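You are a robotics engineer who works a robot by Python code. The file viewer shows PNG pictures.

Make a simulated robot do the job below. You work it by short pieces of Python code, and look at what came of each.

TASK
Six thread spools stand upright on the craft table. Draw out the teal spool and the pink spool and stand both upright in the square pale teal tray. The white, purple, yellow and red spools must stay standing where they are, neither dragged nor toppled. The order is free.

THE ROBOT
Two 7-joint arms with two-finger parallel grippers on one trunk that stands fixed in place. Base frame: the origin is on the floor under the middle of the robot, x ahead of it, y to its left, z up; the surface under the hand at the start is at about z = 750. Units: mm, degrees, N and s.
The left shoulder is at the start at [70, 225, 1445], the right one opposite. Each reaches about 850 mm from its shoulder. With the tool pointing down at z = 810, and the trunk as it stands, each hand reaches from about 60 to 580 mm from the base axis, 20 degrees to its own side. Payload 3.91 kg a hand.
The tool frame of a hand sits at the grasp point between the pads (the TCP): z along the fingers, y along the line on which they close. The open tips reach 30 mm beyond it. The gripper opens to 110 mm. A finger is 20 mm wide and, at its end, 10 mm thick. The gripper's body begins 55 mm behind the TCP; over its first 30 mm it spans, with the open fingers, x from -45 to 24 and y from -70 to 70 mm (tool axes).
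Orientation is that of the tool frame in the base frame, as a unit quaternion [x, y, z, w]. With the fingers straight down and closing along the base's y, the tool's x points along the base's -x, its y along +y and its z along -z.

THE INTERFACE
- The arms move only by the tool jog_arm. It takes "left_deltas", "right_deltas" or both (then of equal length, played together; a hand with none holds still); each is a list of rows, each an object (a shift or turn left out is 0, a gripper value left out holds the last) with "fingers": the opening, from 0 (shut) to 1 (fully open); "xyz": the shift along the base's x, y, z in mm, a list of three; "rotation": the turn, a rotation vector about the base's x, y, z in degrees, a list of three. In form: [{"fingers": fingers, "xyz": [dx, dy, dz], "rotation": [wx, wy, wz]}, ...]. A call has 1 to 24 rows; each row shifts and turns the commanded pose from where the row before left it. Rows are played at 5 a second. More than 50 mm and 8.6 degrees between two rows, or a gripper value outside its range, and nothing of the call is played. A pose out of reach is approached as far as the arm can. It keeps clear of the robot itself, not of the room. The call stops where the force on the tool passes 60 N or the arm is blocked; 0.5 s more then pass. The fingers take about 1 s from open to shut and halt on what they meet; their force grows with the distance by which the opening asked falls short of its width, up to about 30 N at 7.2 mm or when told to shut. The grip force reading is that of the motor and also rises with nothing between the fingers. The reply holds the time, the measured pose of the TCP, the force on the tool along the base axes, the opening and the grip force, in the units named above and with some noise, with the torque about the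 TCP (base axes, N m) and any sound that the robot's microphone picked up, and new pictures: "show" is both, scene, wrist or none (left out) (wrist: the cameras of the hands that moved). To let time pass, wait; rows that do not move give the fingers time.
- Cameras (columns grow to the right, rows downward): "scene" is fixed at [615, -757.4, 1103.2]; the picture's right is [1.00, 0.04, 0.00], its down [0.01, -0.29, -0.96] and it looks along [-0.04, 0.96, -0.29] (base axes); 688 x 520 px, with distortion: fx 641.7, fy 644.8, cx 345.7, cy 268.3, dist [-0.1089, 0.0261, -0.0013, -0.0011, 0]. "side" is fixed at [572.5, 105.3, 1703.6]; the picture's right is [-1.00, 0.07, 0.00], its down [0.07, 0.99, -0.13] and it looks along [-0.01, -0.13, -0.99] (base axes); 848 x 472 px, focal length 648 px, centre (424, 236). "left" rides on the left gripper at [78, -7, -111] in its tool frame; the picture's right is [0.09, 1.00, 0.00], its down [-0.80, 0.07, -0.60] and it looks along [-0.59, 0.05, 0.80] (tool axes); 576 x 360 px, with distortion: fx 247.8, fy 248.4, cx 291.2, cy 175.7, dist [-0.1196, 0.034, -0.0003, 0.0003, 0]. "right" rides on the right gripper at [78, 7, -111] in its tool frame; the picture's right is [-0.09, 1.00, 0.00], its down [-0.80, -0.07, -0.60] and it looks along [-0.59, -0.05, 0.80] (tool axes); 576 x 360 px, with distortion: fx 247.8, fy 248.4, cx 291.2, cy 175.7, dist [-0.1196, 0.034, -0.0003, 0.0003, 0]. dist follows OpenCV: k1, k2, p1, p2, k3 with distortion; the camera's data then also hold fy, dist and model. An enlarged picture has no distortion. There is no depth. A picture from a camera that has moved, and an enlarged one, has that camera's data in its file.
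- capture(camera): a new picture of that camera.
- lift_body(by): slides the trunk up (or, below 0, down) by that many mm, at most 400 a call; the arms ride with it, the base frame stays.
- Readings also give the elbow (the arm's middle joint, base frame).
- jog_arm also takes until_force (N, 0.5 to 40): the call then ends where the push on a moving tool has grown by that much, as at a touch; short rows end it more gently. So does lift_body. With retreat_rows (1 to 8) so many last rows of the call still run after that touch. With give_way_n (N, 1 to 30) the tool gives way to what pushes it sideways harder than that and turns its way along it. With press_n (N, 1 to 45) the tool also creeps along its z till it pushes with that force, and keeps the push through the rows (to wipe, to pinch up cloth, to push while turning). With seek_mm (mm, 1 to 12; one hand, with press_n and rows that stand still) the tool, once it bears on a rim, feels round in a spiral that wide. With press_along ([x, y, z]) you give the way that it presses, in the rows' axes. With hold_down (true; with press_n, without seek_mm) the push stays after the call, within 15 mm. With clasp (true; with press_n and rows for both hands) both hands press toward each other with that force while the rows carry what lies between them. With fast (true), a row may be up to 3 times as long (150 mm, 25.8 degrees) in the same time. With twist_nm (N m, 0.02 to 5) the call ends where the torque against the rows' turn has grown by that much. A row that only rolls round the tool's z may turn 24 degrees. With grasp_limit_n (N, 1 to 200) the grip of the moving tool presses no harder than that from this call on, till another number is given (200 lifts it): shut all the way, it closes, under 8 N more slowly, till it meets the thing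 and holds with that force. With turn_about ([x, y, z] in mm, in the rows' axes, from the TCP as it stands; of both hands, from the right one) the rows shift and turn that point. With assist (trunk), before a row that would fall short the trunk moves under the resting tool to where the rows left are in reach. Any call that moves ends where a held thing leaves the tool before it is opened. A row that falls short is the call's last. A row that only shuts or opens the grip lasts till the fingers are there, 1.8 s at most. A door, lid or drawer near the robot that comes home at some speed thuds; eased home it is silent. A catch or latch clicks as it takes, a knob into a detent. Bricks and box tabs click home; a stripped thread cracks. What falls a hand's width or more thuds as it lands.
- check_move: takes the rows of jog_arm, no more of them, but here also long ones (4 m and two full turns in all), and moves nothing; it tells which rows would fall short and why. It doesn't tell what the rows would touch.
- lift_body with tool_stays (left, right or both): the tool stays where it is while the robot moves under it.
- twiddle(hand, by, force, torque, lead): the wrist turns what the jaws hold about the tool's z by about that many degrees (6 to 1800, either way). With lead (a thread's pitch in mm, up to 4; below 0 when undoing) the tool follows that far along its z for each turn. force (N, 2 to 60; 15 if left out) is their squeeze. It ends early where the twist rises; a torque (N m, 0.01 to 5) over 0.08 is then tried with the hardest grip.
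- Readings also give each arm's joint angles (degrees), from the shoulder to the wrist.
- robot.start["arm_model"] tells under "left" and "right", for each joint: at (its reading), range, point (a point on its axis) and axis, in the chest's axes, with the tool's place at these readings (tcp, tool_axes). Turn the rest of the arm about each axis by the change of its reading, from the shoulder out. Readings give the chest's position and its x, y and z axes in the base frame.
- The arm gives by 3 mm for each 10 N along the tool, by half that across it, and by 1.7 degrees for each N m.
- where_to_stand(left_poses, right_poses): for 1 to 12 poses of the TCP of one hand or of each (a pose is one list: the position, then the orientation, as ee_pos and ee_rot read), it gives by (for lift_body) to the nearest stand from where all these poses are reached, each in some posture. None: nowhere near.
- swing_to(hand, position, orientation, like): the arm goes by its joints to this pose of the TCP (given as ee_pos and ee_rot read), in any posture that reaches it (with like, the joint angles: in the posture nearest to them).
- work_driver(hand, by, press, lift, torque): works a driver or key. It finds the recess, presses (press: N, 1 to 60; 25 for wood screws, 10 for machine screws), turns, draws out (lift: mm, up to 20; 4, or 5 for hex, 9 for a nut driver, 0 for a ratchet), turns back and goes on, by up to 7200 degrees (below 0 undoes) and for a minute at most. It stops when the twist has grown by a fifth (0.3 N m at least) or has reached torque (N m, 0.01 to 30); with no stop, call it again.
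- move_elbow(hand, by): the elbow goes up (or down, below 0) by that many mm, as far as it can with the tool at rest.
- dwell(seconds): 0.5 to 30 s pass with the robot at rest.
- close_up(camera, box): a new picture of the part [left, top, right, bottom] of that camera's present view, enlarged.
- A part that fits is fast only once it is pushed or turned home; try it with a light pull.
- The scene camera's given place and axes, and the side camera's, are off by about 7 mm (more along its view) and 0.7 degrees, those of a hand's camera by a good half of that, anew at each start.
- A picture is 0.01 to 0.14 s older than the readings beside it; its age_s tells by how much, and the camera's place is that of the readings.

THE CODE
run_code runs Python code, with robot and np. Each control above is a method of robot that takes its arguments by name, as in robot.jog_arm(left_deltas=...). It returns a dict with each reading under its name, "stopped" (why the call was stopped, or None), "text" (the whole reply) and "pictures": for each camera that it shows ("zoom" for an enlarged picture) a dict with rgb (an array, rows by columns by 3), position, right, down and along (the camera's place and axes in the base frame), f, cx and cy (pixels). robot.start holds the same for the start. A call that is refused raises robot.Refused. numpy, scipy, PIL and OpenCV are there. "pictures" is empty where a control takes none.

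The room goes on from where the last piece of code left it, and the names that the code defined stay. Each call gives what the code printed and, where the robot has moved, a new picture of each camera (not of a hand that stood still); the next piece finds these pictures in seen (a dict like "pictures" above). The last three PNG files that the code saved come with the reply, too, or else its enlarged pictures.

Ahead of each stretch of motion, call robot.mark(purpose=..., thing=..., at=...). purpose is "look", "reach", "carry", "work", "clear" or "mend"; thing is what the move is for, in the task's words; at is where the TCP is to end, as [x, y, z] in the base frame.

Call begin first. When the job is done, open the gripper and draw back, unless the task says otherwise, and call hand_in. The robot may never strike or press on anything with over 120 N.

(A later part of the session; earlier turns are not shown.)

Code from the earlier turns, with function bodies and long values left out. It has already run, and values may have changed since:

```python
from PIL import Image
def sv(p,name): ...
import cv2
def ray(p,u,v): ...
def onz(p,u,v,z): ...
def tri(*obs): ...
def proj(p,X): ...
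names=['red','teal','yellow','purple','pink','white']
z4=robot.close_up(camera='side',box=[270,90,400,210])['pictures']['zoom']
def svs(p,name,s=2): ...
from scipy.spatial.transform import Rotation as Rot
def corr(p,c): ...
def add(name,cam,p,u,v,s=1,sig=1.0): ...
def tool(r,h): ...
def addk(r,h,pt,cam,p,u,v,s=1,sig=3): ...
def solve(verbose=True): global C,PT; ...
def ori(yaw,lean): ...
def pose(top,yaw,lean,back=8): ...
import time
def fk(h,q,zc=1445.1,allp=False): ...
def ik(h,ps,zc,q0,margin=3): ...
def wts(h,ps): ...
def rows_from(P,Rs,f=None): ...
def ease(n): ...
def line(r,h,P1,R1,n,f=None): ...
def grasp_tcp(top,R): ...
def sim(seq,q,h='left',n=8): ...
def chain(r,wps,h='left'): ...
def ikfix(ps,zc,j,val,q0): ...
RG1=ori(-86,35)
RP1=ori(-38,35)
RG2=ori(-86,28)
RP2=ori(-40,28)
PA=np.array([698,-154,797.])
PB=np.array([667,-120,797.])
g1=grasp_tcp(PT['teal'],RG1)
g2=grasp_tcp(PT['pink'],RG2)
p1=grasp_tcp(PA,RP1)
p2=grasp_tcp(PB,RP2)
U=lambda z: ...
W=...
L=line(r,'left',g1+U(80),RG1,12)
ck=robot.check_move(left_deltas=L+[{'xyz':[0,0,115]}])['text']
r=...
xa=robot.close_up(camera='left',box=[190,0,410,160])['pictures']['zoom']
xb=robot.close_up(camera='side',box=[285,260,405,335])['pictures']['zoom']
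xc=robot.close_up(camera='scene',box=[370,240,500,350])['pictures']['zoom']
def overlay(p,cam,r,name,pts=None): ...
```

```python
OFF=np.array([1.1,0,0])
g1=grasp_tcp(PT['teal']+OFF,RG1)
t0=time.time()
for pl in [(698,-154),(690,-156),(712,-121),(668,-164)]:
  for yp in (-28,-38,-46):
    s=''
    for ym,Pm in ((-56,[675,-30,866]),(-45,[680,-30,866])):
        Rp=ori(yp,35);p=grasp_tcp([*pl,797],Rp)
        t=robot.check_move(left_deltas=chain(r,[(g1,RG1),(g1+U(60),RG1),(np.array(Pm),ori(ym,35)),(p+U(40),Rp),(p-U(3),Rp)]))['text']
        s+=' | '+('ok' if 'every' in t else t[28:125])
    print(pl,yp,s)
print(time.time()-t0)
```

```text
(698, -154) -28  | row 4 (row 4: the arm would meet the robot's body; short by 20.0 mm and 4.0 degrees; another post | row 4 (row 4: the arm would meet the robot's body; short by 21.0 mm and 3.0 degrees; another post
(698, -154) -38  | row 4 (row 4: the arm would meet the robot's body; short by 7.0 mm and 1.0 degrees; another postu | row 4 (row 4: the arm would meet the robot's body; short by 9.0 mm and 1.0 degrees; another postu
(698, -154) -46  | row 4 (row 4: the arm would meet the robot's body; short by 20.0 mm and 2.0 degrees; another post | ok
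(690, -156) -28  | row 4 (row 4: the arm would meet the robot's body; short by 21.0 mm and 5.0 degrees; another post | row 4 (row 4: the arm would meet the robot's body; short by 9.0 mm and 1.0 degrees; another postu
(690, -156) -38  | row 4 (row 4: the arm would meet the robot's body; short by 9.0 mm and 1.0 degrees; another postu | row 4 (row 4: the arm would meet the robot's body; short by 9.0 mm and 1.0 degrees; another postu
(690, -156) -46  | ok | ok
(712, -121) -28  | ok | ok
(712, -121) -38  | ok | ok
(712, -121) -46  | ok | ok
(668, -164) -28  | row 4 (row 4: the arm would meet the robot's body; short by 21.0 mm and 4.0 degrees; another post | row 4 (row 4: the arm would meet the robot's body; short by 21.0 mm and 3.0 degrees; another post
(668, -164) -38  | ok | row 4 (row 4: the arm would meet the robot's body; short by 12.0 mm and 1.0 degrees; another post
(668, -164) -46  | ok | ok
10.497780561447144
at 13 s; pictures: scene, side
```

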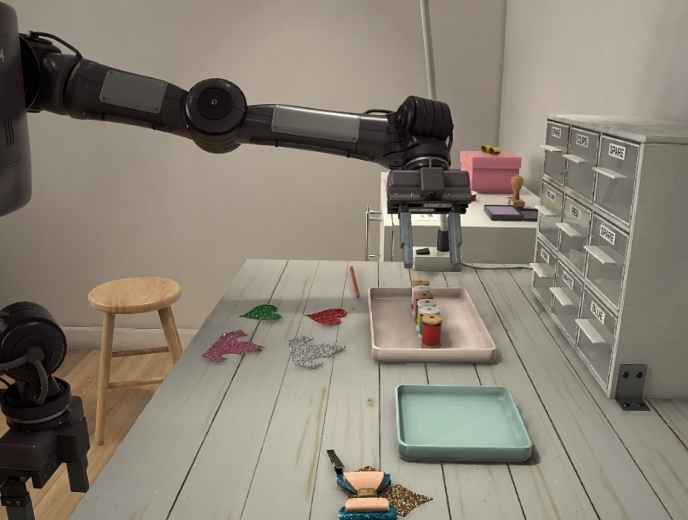

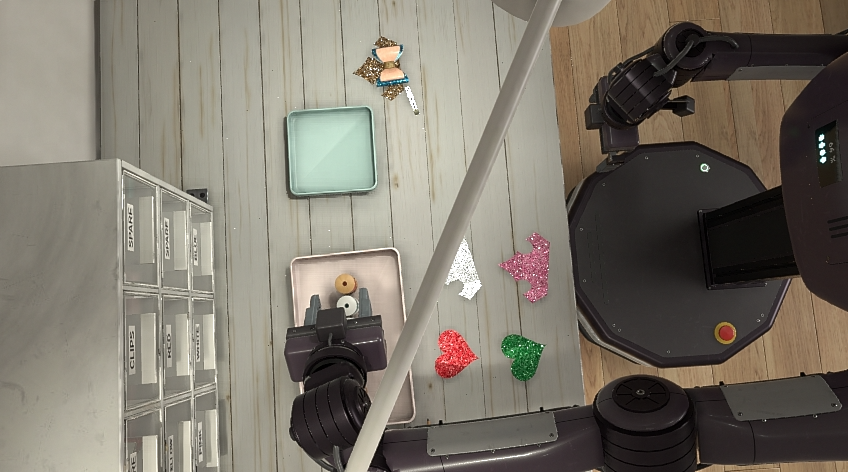

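```python
for uv in [(234,84),(572,58),(595,398),(248,420)]: print(onz(corr(z4,C['side']),*uv,770).round(1))
RP1=ori(-41,35);RP2=ori(-41,28)
PA=np.array([711,-131,797.]);PB=np.array([666,-120,797.])
g2=grasp_tcp(PT['pink']+OFF,RG2);p1=grasp_tcp(PA,RP1);p2=grasp_tcp(PB,RP2)
W=[(g1,RG1),(g1+U(62),RG1),(np.array([680,-20,866]),ori(-56,35)),(p1+U(45),RP1),(p1-U(3),RP1),(p1+U(55)+[-20,16,0],RP1),(np.array([660,20,866]),ori(-60,31)),(g2+U(45),RG2),(g2,RG2),(g2+U(62),RG2),(np.array([660,20,866]),ori(-58,28)),(p2+U(45),RP2),(p2-U(3),RP2)]
ck=robot.check_move(left_deltas=chain(r,W))['text'];print(ck)
if 'every' in ck:
    robot.mark(purpose='reach',thing='teal spool',at=[float(v) for v in g1])
    r=robot.jog_arm(left_deltas=line(r,'left',g1,RG1,7,0.40));print(r['text'].split('right_ee_pos')[0],g1)
    xa=robot.close_up(camera='left',box=[200,60,400,210])['pictures']['zoom']
    xb=robot.close_up(camera='side',box=[285,260,405,335])['pictures']['zoom']
    xc=robot.close_up(camera='scene',box=[370,265,490,355])['pictures']['zoom']
    overlay(xa,'left',r,'xa.png');overlay(xb,'side',r,'xb.png');overlay(xc,'scene',r,'xc.png')
```

```text
[ 762.4 -212.5  770. ]
[ 633.7 -213.6  770. ]
[632.9 -81.8 770. ]
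[762.8 -82.5 770. ]
left hand would fall short: row 11, 12, 13 (row 11: the arm would meet the robot's body; short by 118.0 mm and 20.0 degrees; another posture of the arm reaches the last pose; with assist the robot looks for a place from which the rows are in reach)
at 13 s; pictures: scene, side
```

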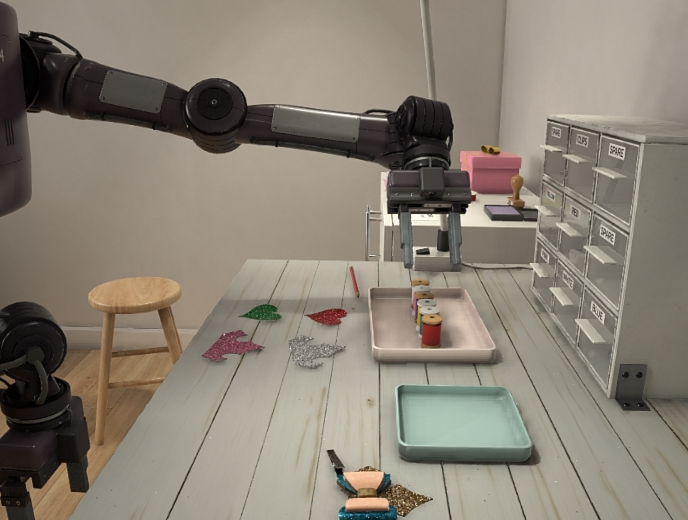

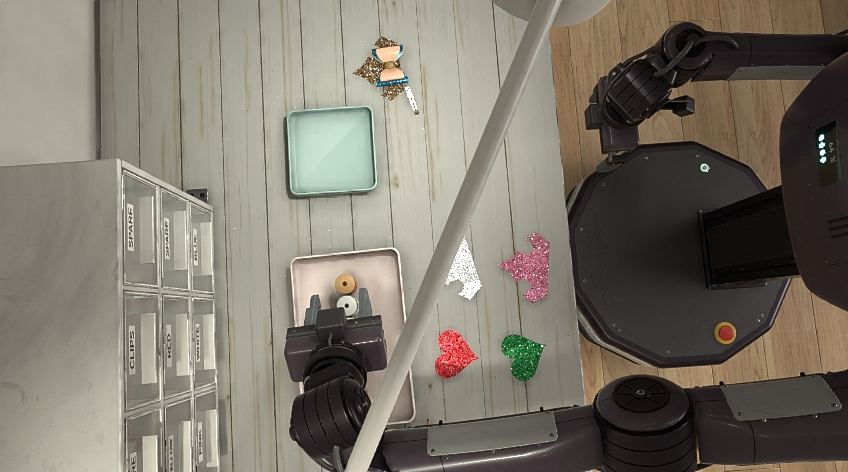

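```python
oks=0
for xm,ym in ((680,-58),(690,-58),(690,-50),(680,-66),(700,-60)):
    W[10]=(np.array([xm,20,866]),ori(ym,28));W[6]=(np.array([xm,20,860]),ori(ym,31))
    ck=robot.check_move(left_deltas=chain(r,W))['text'];print(xm,ym,ck[:150]);oks+='every' in ck
if oks:
    robot.mark(purpose='reach',thing='teal spool',at=[float(v) for v in g1])
    r=robot.jog_arm(left_deltas=line(r,'left',g1,RG1,7,0.40));print(r['text'].split('right_ee_pos')[0],g1)
    xa=robot.close_up(camera='left',box=[200,60,400,210])['pictures']['zoom']
    xb=robot.close_up(camera='side',box=[285,260,405,335])['pictures']['zoom']
    xc=robot.close_up(camera='scene',box=[370,265,490,355])['pictures']['zoom']
    overlay(xa,'left',r,'xa.png');overlay(xb,'side',r,'xb.png');overlay(xc,'scene',r,'xc.png')
```

```text
680 -58 every row is in reach
690 -58 every row is in reach
690 -50 every row is in reach
680 -66 every row is in reach
700 -60 every row is in reach
t: 15.0
left_ee_pos: [685.6, 90.4, 802.4]
left_ee_rot: [0.653, 0.696, -0.206, 0.218]
left_wrist_force: [0.2, 0.2, 0.1]
left_moment: [0.01, -0.01, 0.03]
left_gripper_width: 43.8
left_finger_force: 0.1
left_joint angles: [65.7, -0.7, 26.1, 16.4, -60.6, -77.6, -36.7]
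left_elbow: [351.3, 228.2, 1009.1]
 [686.23907929  90.93506596 804.32417874]
at 15 s; pictures: scene, left, side, xa.png, xb.png, xc.png
```

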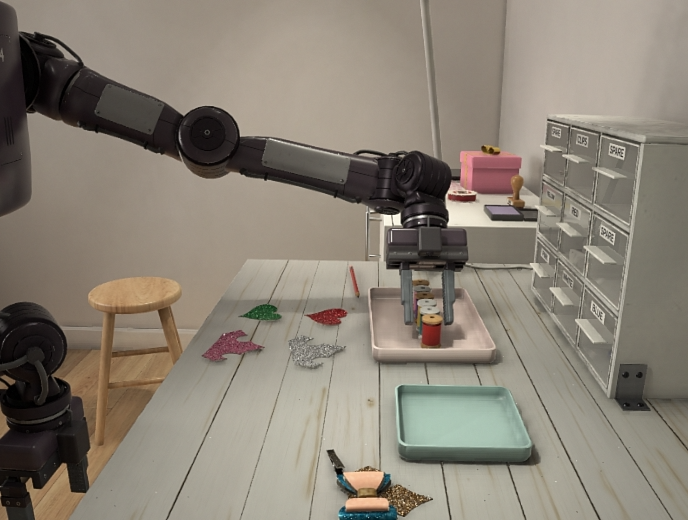

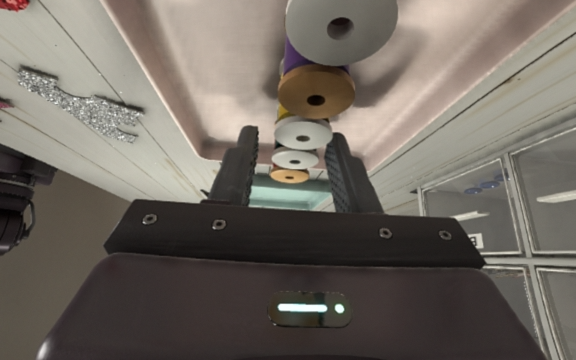

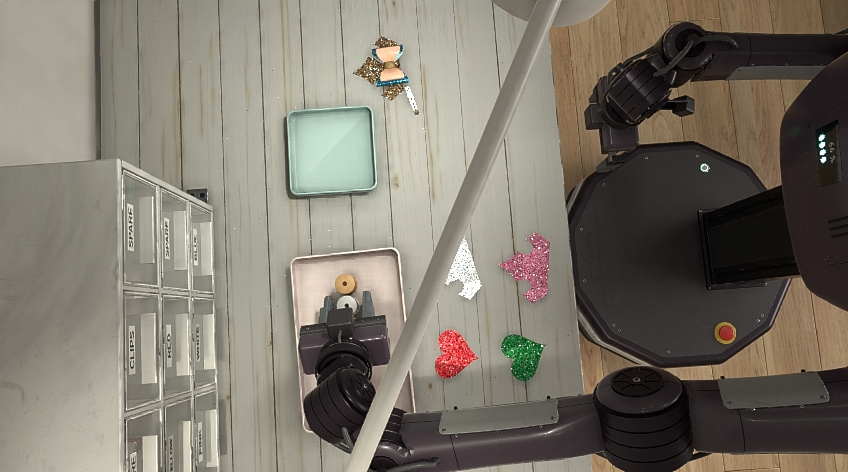

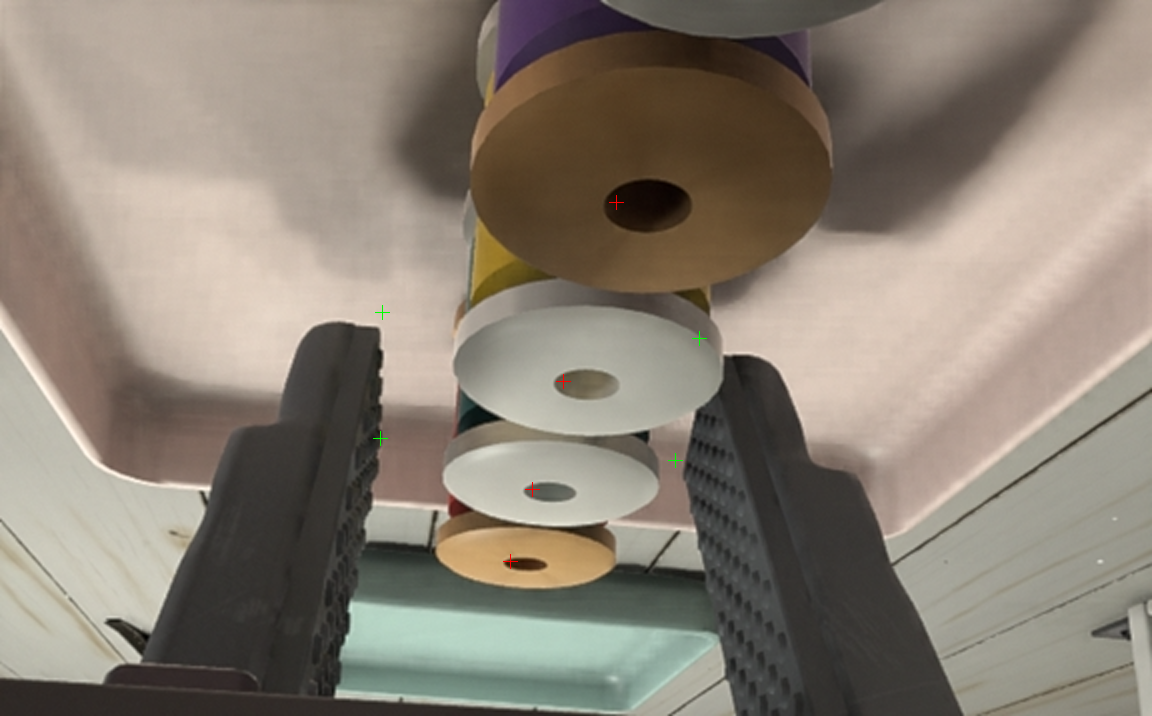

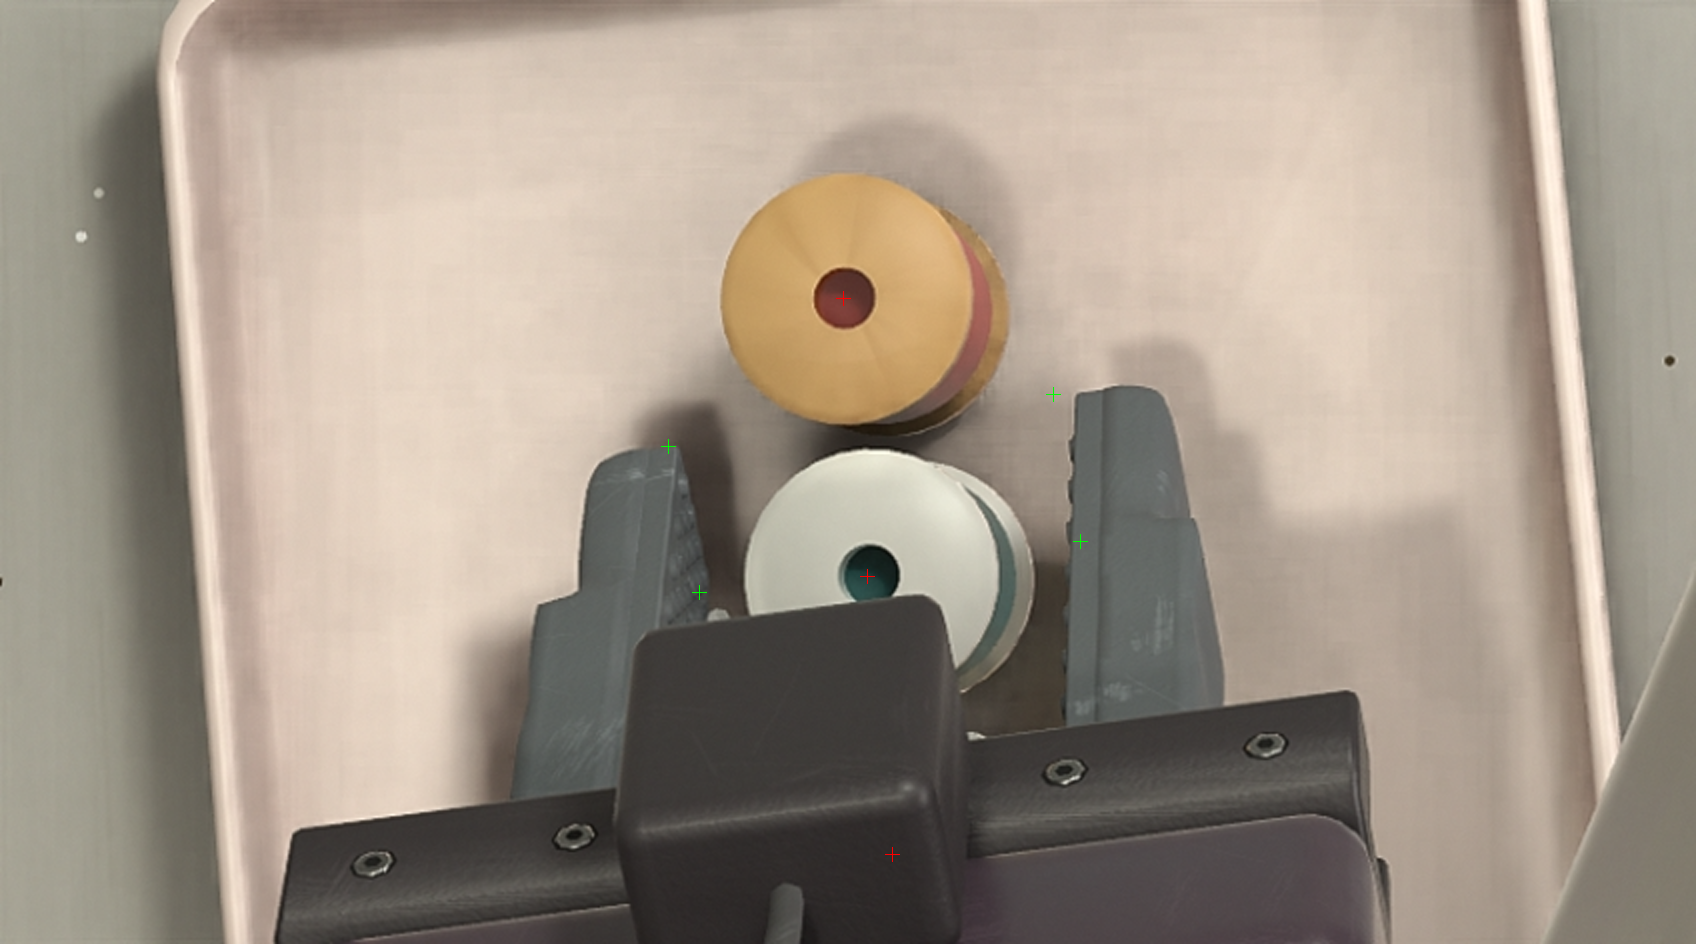

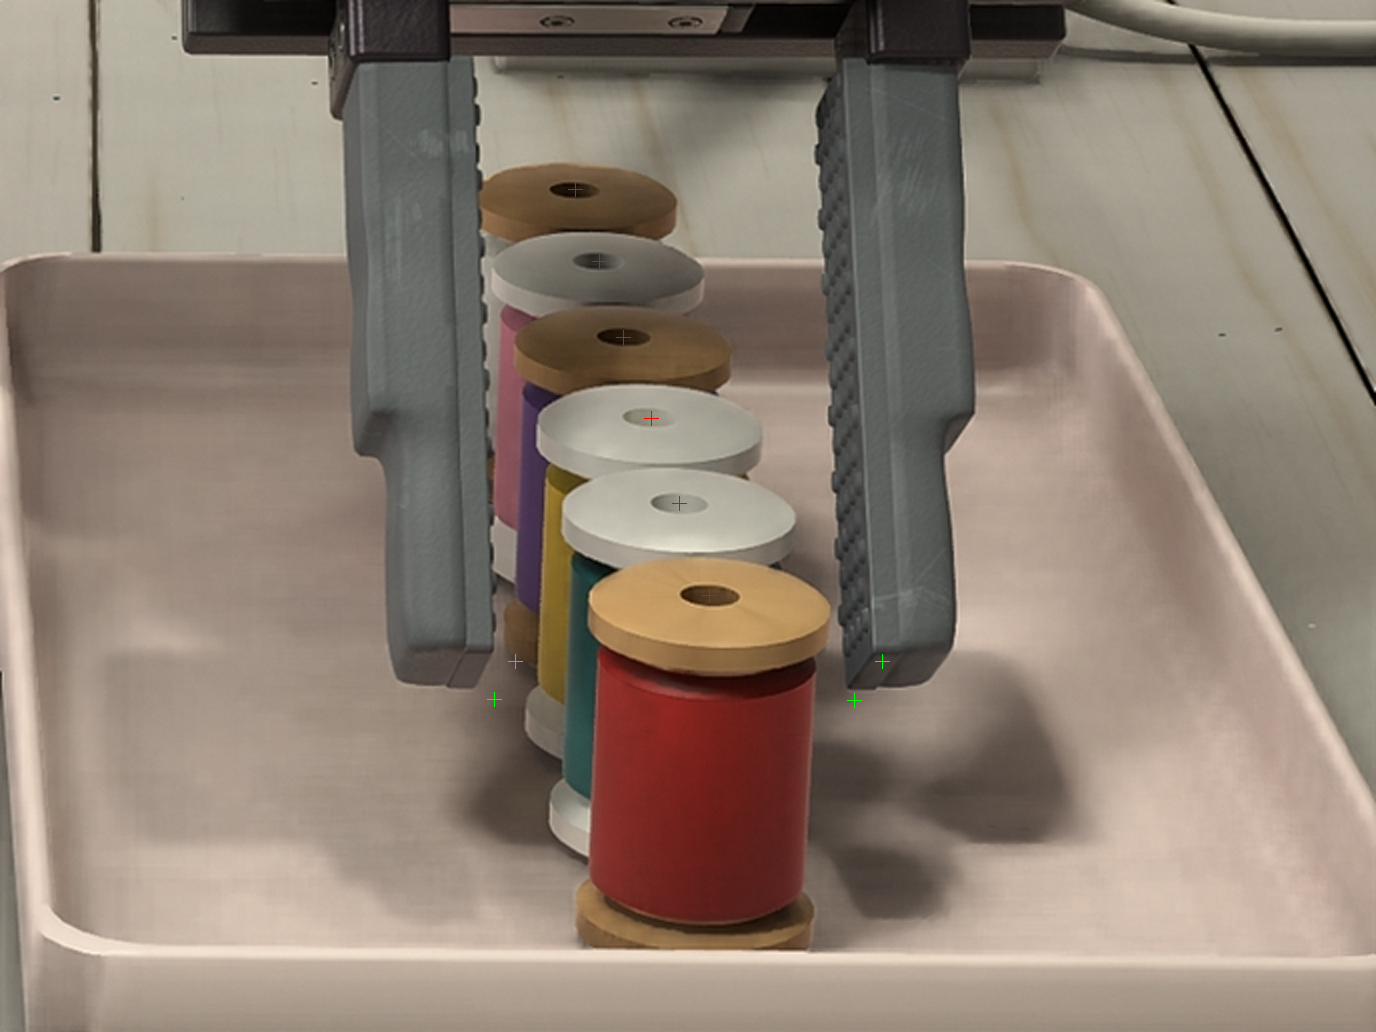

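```python
r=robot.jog_arm(left_deltas=[{'xyz':[1.7,0.6,0]},{'fingers':0.0}],grasp_limit_n=15);print(r['text'].split('right_ee_pos')[0])
rg1=r
xa=robot.close_up(camera='left',box=[200,60,400,210])['pictures']['zoom']
xb=robot.close_up(camera='side',box=[285,260,405,335])['pictures']['zoom']
xc=robot.close_up(camera='scene',box=[370,265,490,355])['pictures']['zoom']
overlay(xa,'left',r,'xa.png');overlay(xb,'side',r,'xb.png');overlay(xc,'scene',r,'xc.png')
xa_g1=xa
```

```text
t: 16.2
left_ee_pos: [686.7, 91.3, 803.2]
left_ee_rot: [0.653, 0.696, -0.206, 0.218]
left_wrist_force: [-0.1, 0.2, 0.7]
left_moment: [-0.02, 0.02, 0.0]
left_gripper_width: 27.0
left_finger_force: 9.6
left_joint angles: [66.0, -0.6, 26.0, 16.0, -59.8, -77.4, -37.5]
left_elbow: [349.2, 233.1, 1003.6]
at 16 s; pictures: scene, left, side, xa.png, xb.png, xc.png
```

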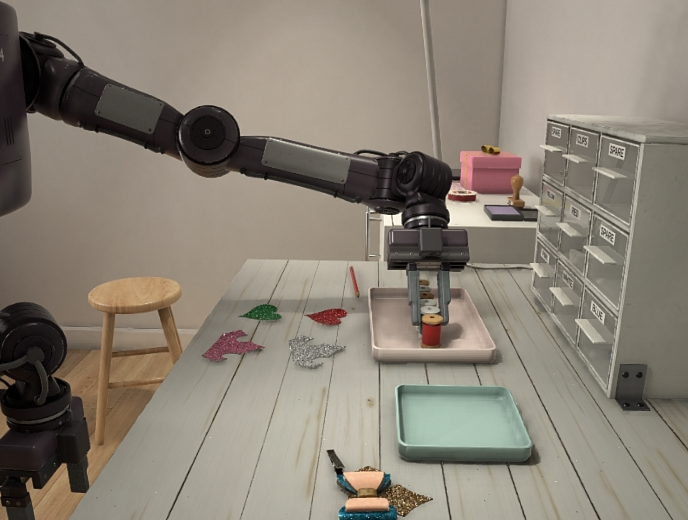

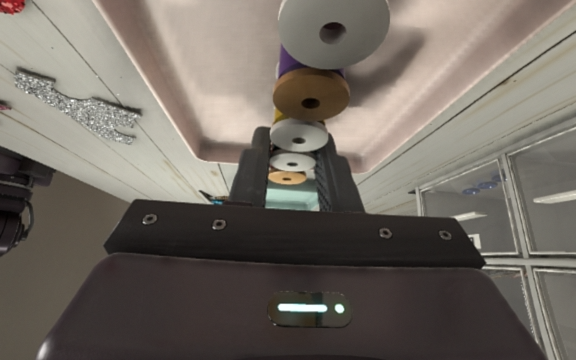

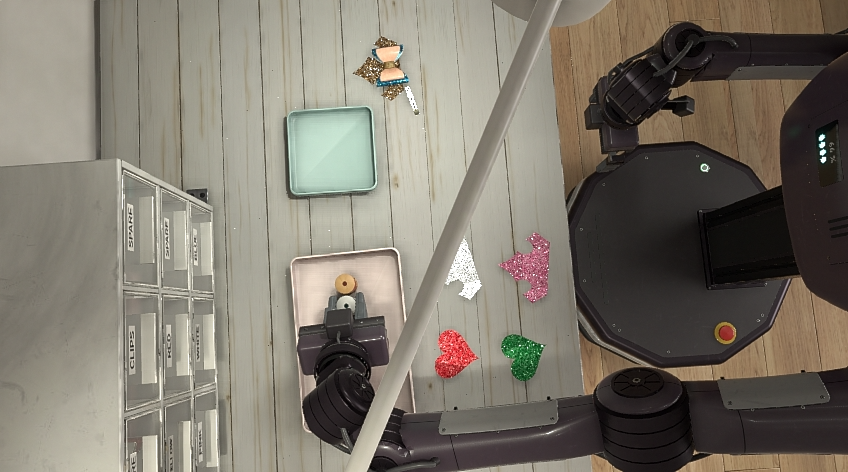

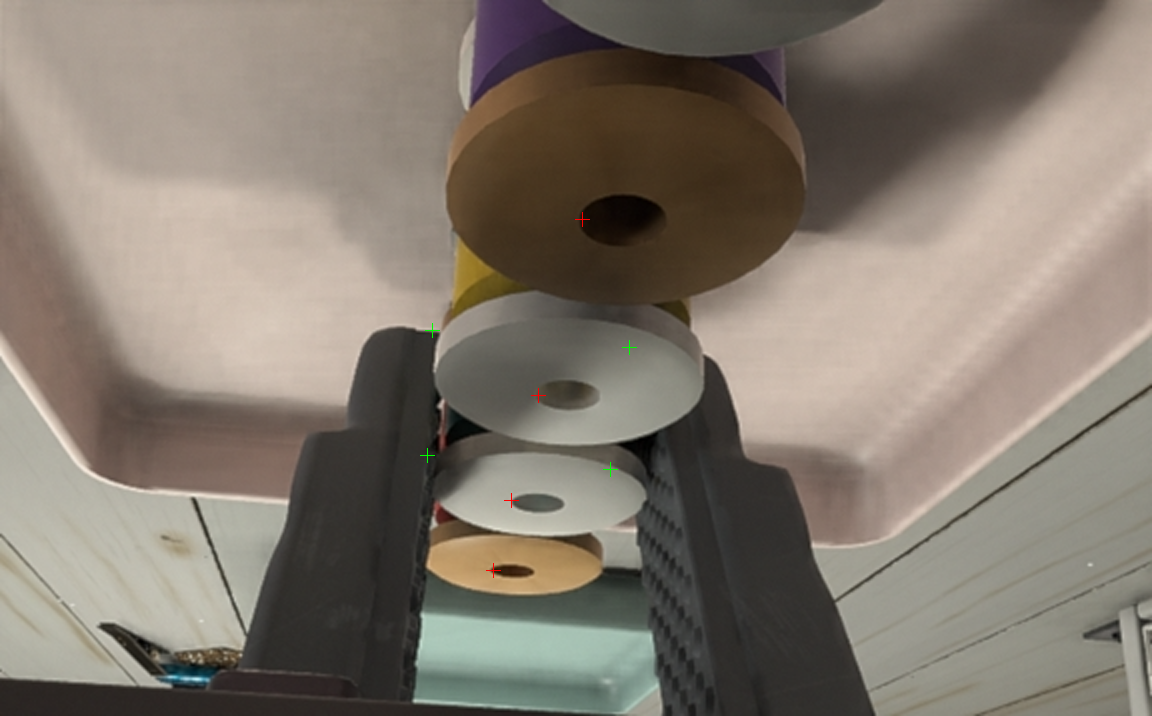

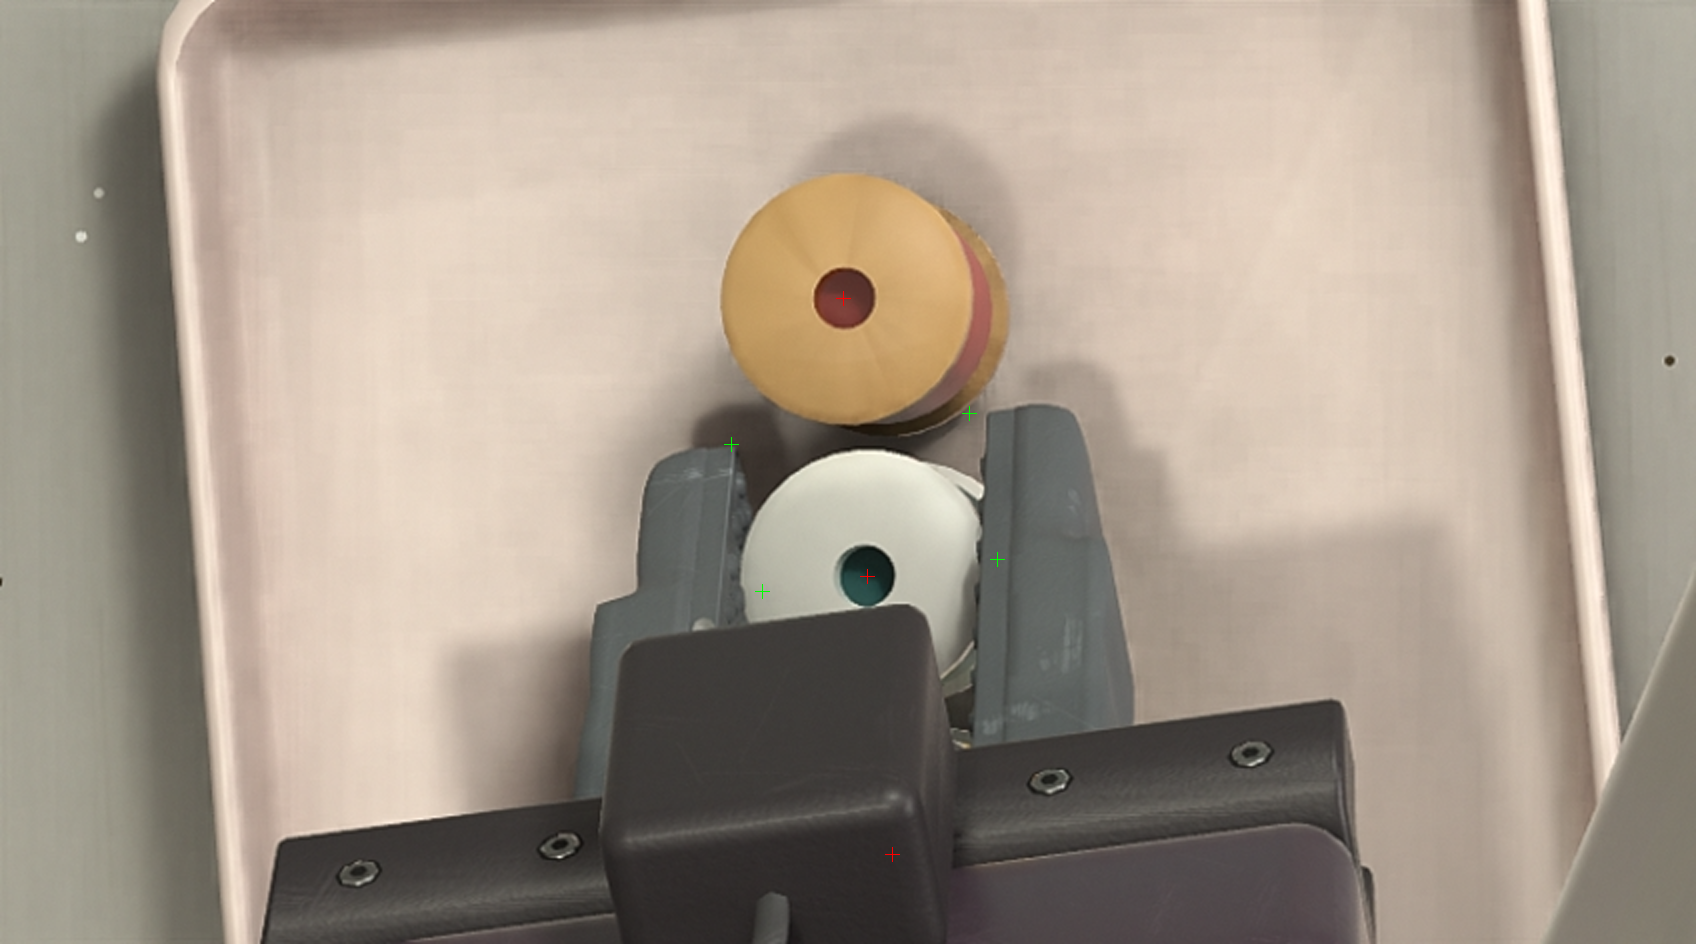

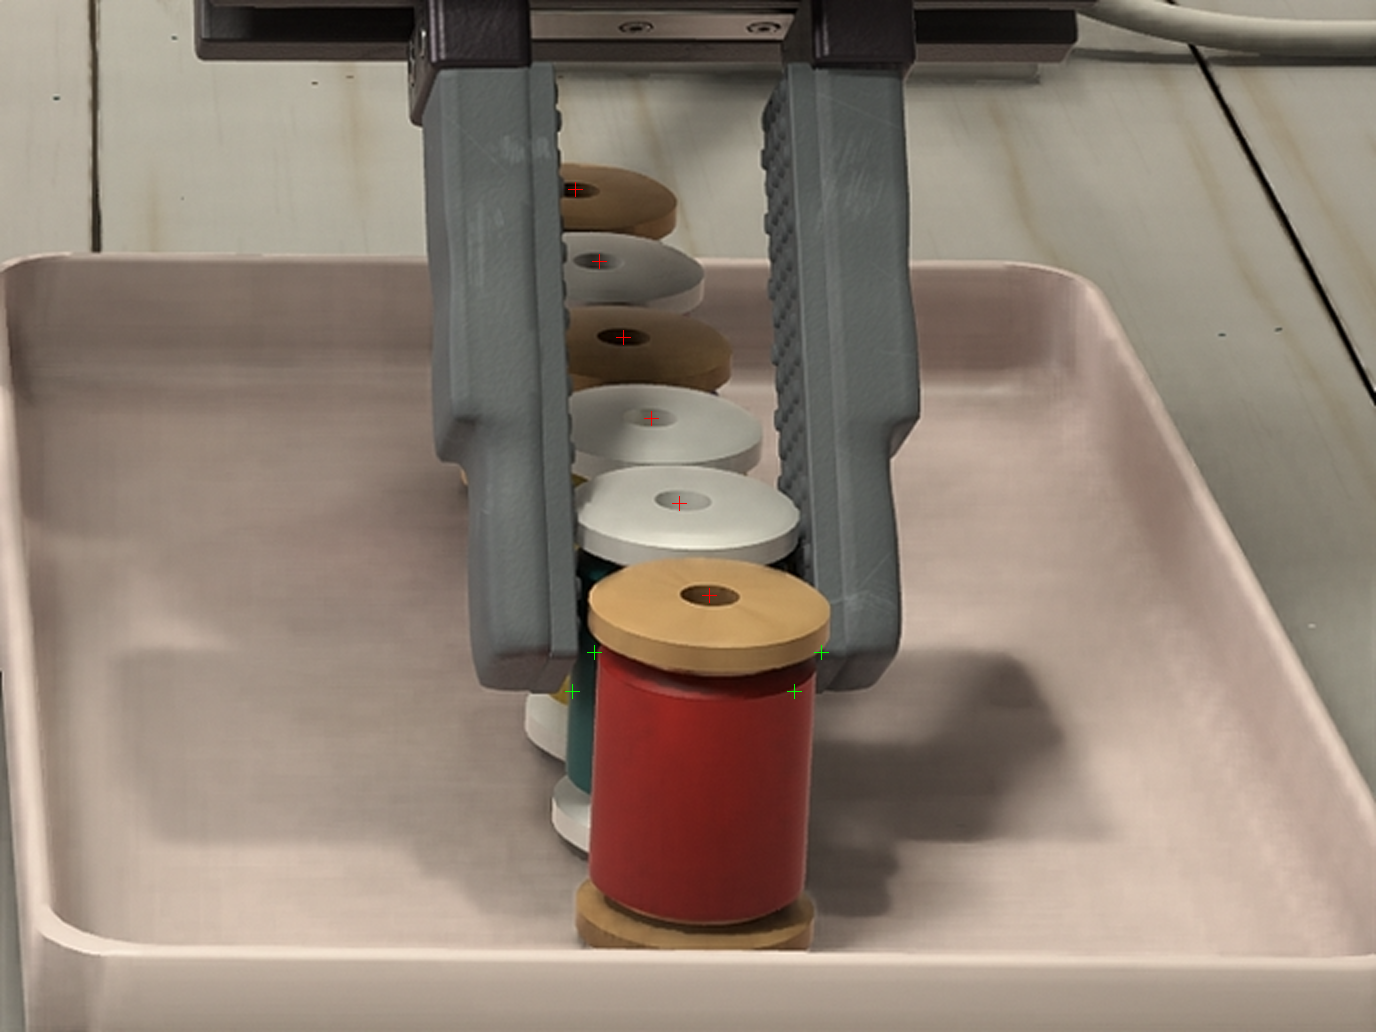

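```python
def carry_rows(r,top_from,top_to,dyaw,nh=11,end=6):
    P0=np.array(r['left_ee_pos']);Ra=Rot.from_quat(r['left_ee_rot'])
    Rz=Rot.from_euler('z',dyaw,degrees=True)
    P1=np.array([top_to[0],top_to[1],top_from[2]])+Rz.apply(P0-top_from)
    P=[P0+U(z) for z in (0,4,11,20,30,40,50,59)];Rs=[Ra]*8
    s=ease(nh)[1:];zs=np.interp(np.linspace(0,1,nh),[0,.2,.5,.8,1],[64,67,62,48,32])
    for k,z in zip(s,zs):
        P.append(P0+(P1-P0)*k+U(z));Rs.append(Rot.from_euler('z',dyaw*(1-(1-k)**1.5),degrees=True)*Ra)
    for z in (21,12,end): P.append(P1+U(z));Rs.append(Rs[-1])
    return rows_from(P,Rs),P1,Rs[-1]
L,P1,R1=carry_rows(r,PT['teal']+[1.5,0,0],PA,45)
ck=robot.check_move(left_deltas=L+[{'xyz':[0,0,-9]}])['text'];print(ck,len(L),P1)
if 'every' in ck:
    robot.mark(purpose='carry',thing='teal spool',at=[float(v) for v in P1])
    r=robot.jog_arm(left_deltas=L);print(r['text'].split('right_ee_pos')[0],r['stopped'])
    print('rot err',np.degrees((Rot.from_quat(r['left_ee_rot'])*R1.inv()).as_rotvec()))
    xa=robot.close_up(camera='left',box=[200,60,400,210])['pictures']['zoom']
    xb=robot.close_up(camera='side',box=[310,268,390,412])['pictures']['zoom']
    xc=robot.close_up(camera='scene',box=[390,345,550,465])['pictures']['zoom']
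    overlay(xa,'left',r,'xa.png',[]);overlay(xb,'side',r,'xb.png');overlay(xc,'scene',r,'xc.png',[PA,PA-U(43)])
```

```text
every row is in reach 21 [ 704.72465927 -125.43067521  803.2       ]
t: 21.4
left_ee_pos: [703.1, -124.1, 807.9]
left_ee_rot: [0.339, 0.892, -0.106, 0.28]
left_wrist_force: [0.0, 0.1, -0.9]
left_moment: [0.0, 0.01, -0.04]
left_gripper_width: 26.9
left_finger_force: 14.6
left_joint angles: [56.6, -16.9, -20.8, 35.5, -28.8, -54.7, 15.6]
left_elbow: [317.3, 131.0, 971.4]
 None
rot err [ 0.15542017 -0.06455247 -0.21952639]
at 21 s; pictures: scene, left, side, xa.png, xb.png, xc.png
```

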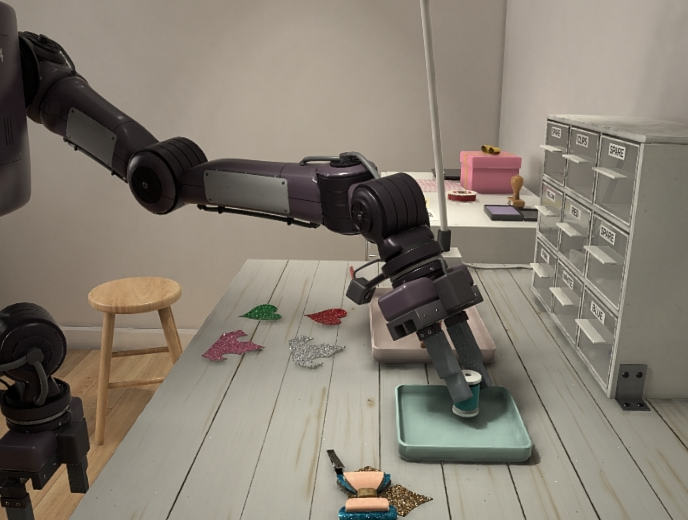

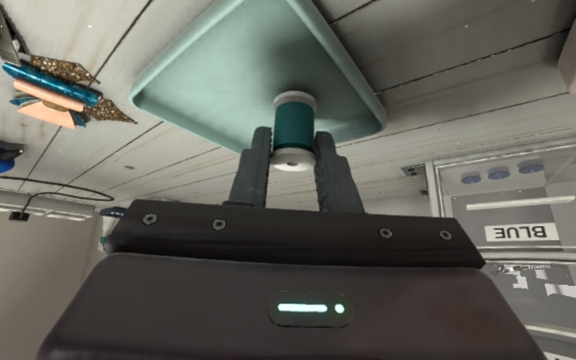

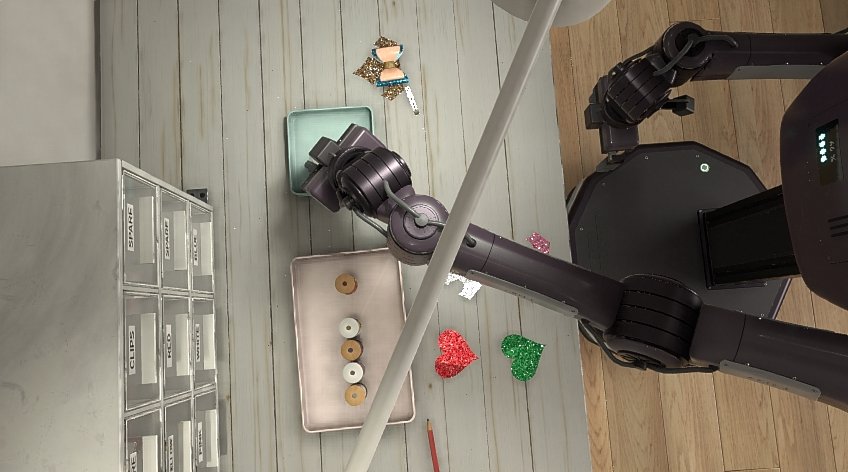

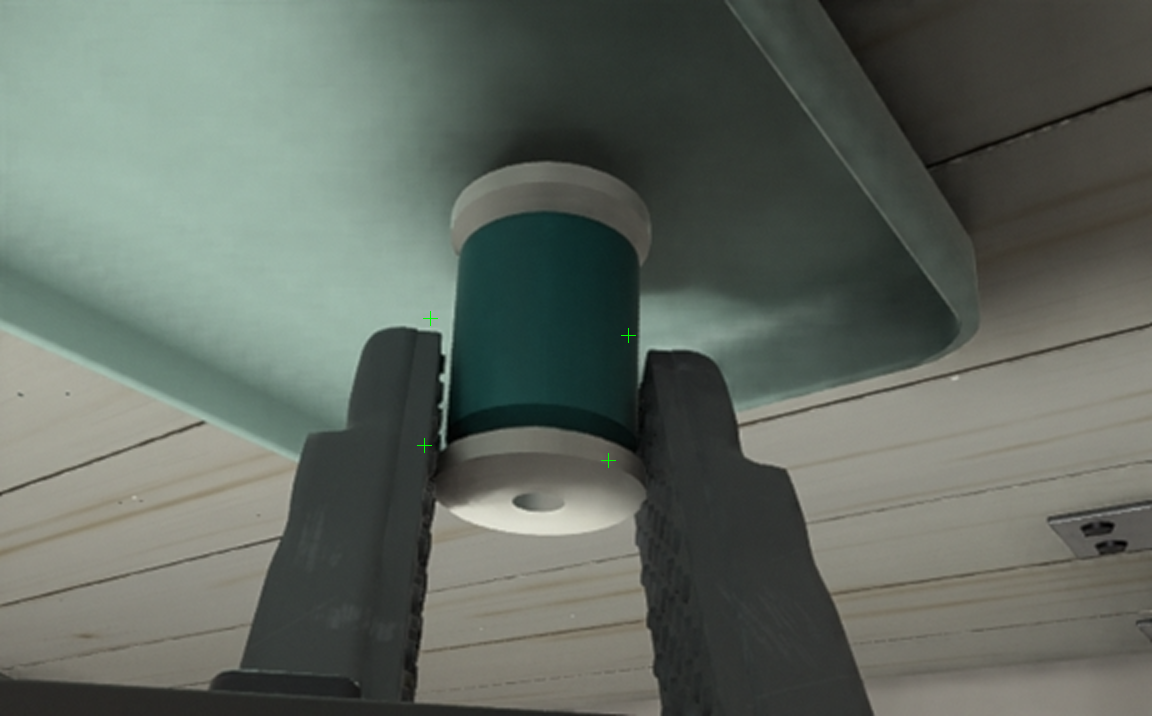

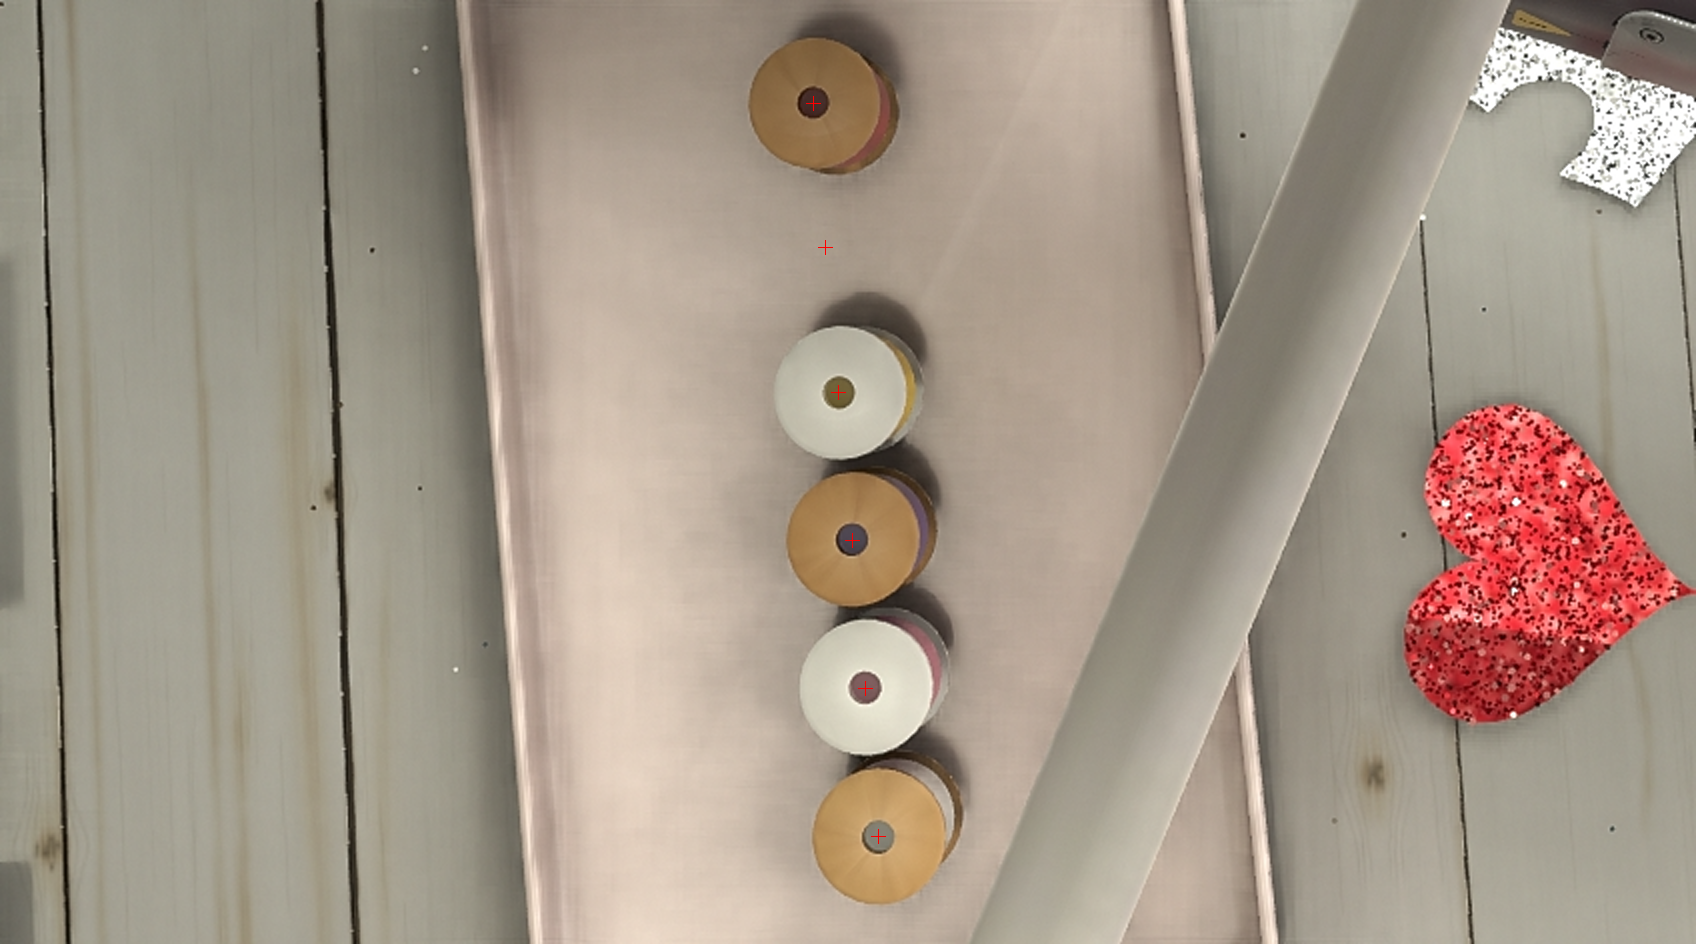

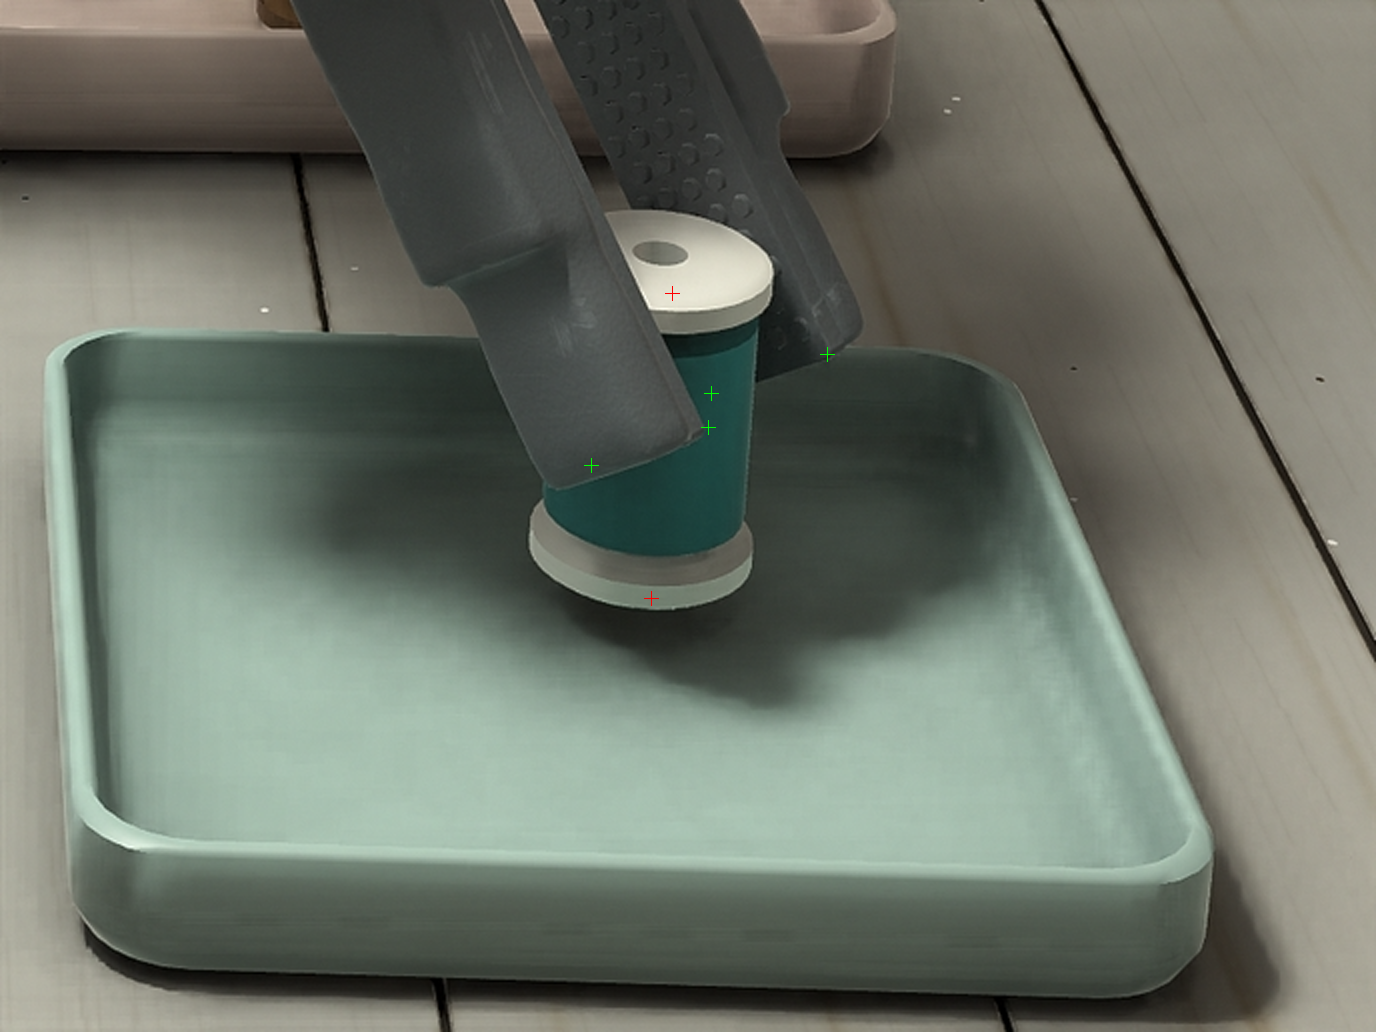

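```python
r=robot.jog_arm(left_deltas=[{'xyz':[0,0,-d]} for d in (1.8,1.5,1.2,1,0.8,0.8,0.8,0.8)],until_force=2.0);print(r['text'].split('right_ee_pos')[0],r['stopped'])
xc=robot.close_up(camera='scene',box=[390,345,550,465])['pictures']['zoom'];overlay(xc,'scene',r,'xc.png',[PA,PA-U(43)])
```

```text
t: 23.5
left_ee_pos: [707.0, -124.1, 801.4]
left_ee_rot: [0.339, 0.892, -0.106, 0.28]
left_wrist_force: [0.6, 0.7, 0.7]
left_moment: [0.02, -0.03, 0.0]
left_gripper_width: 26.9
left_finger_force: 14.5
left_joint angles: [57.0, -17.1, -21.0, 33.8, -28.0, -53.5, 14.9]
left_elbow: [319.6, 130.5, 973.5]
 stopped in row 8 (left hand): the force on the tool changed by as much as was asked; the commanded pose now lies on the row's line, as far along as the tool got
at 24 s; pictures: scene, left, side, xc.png
```

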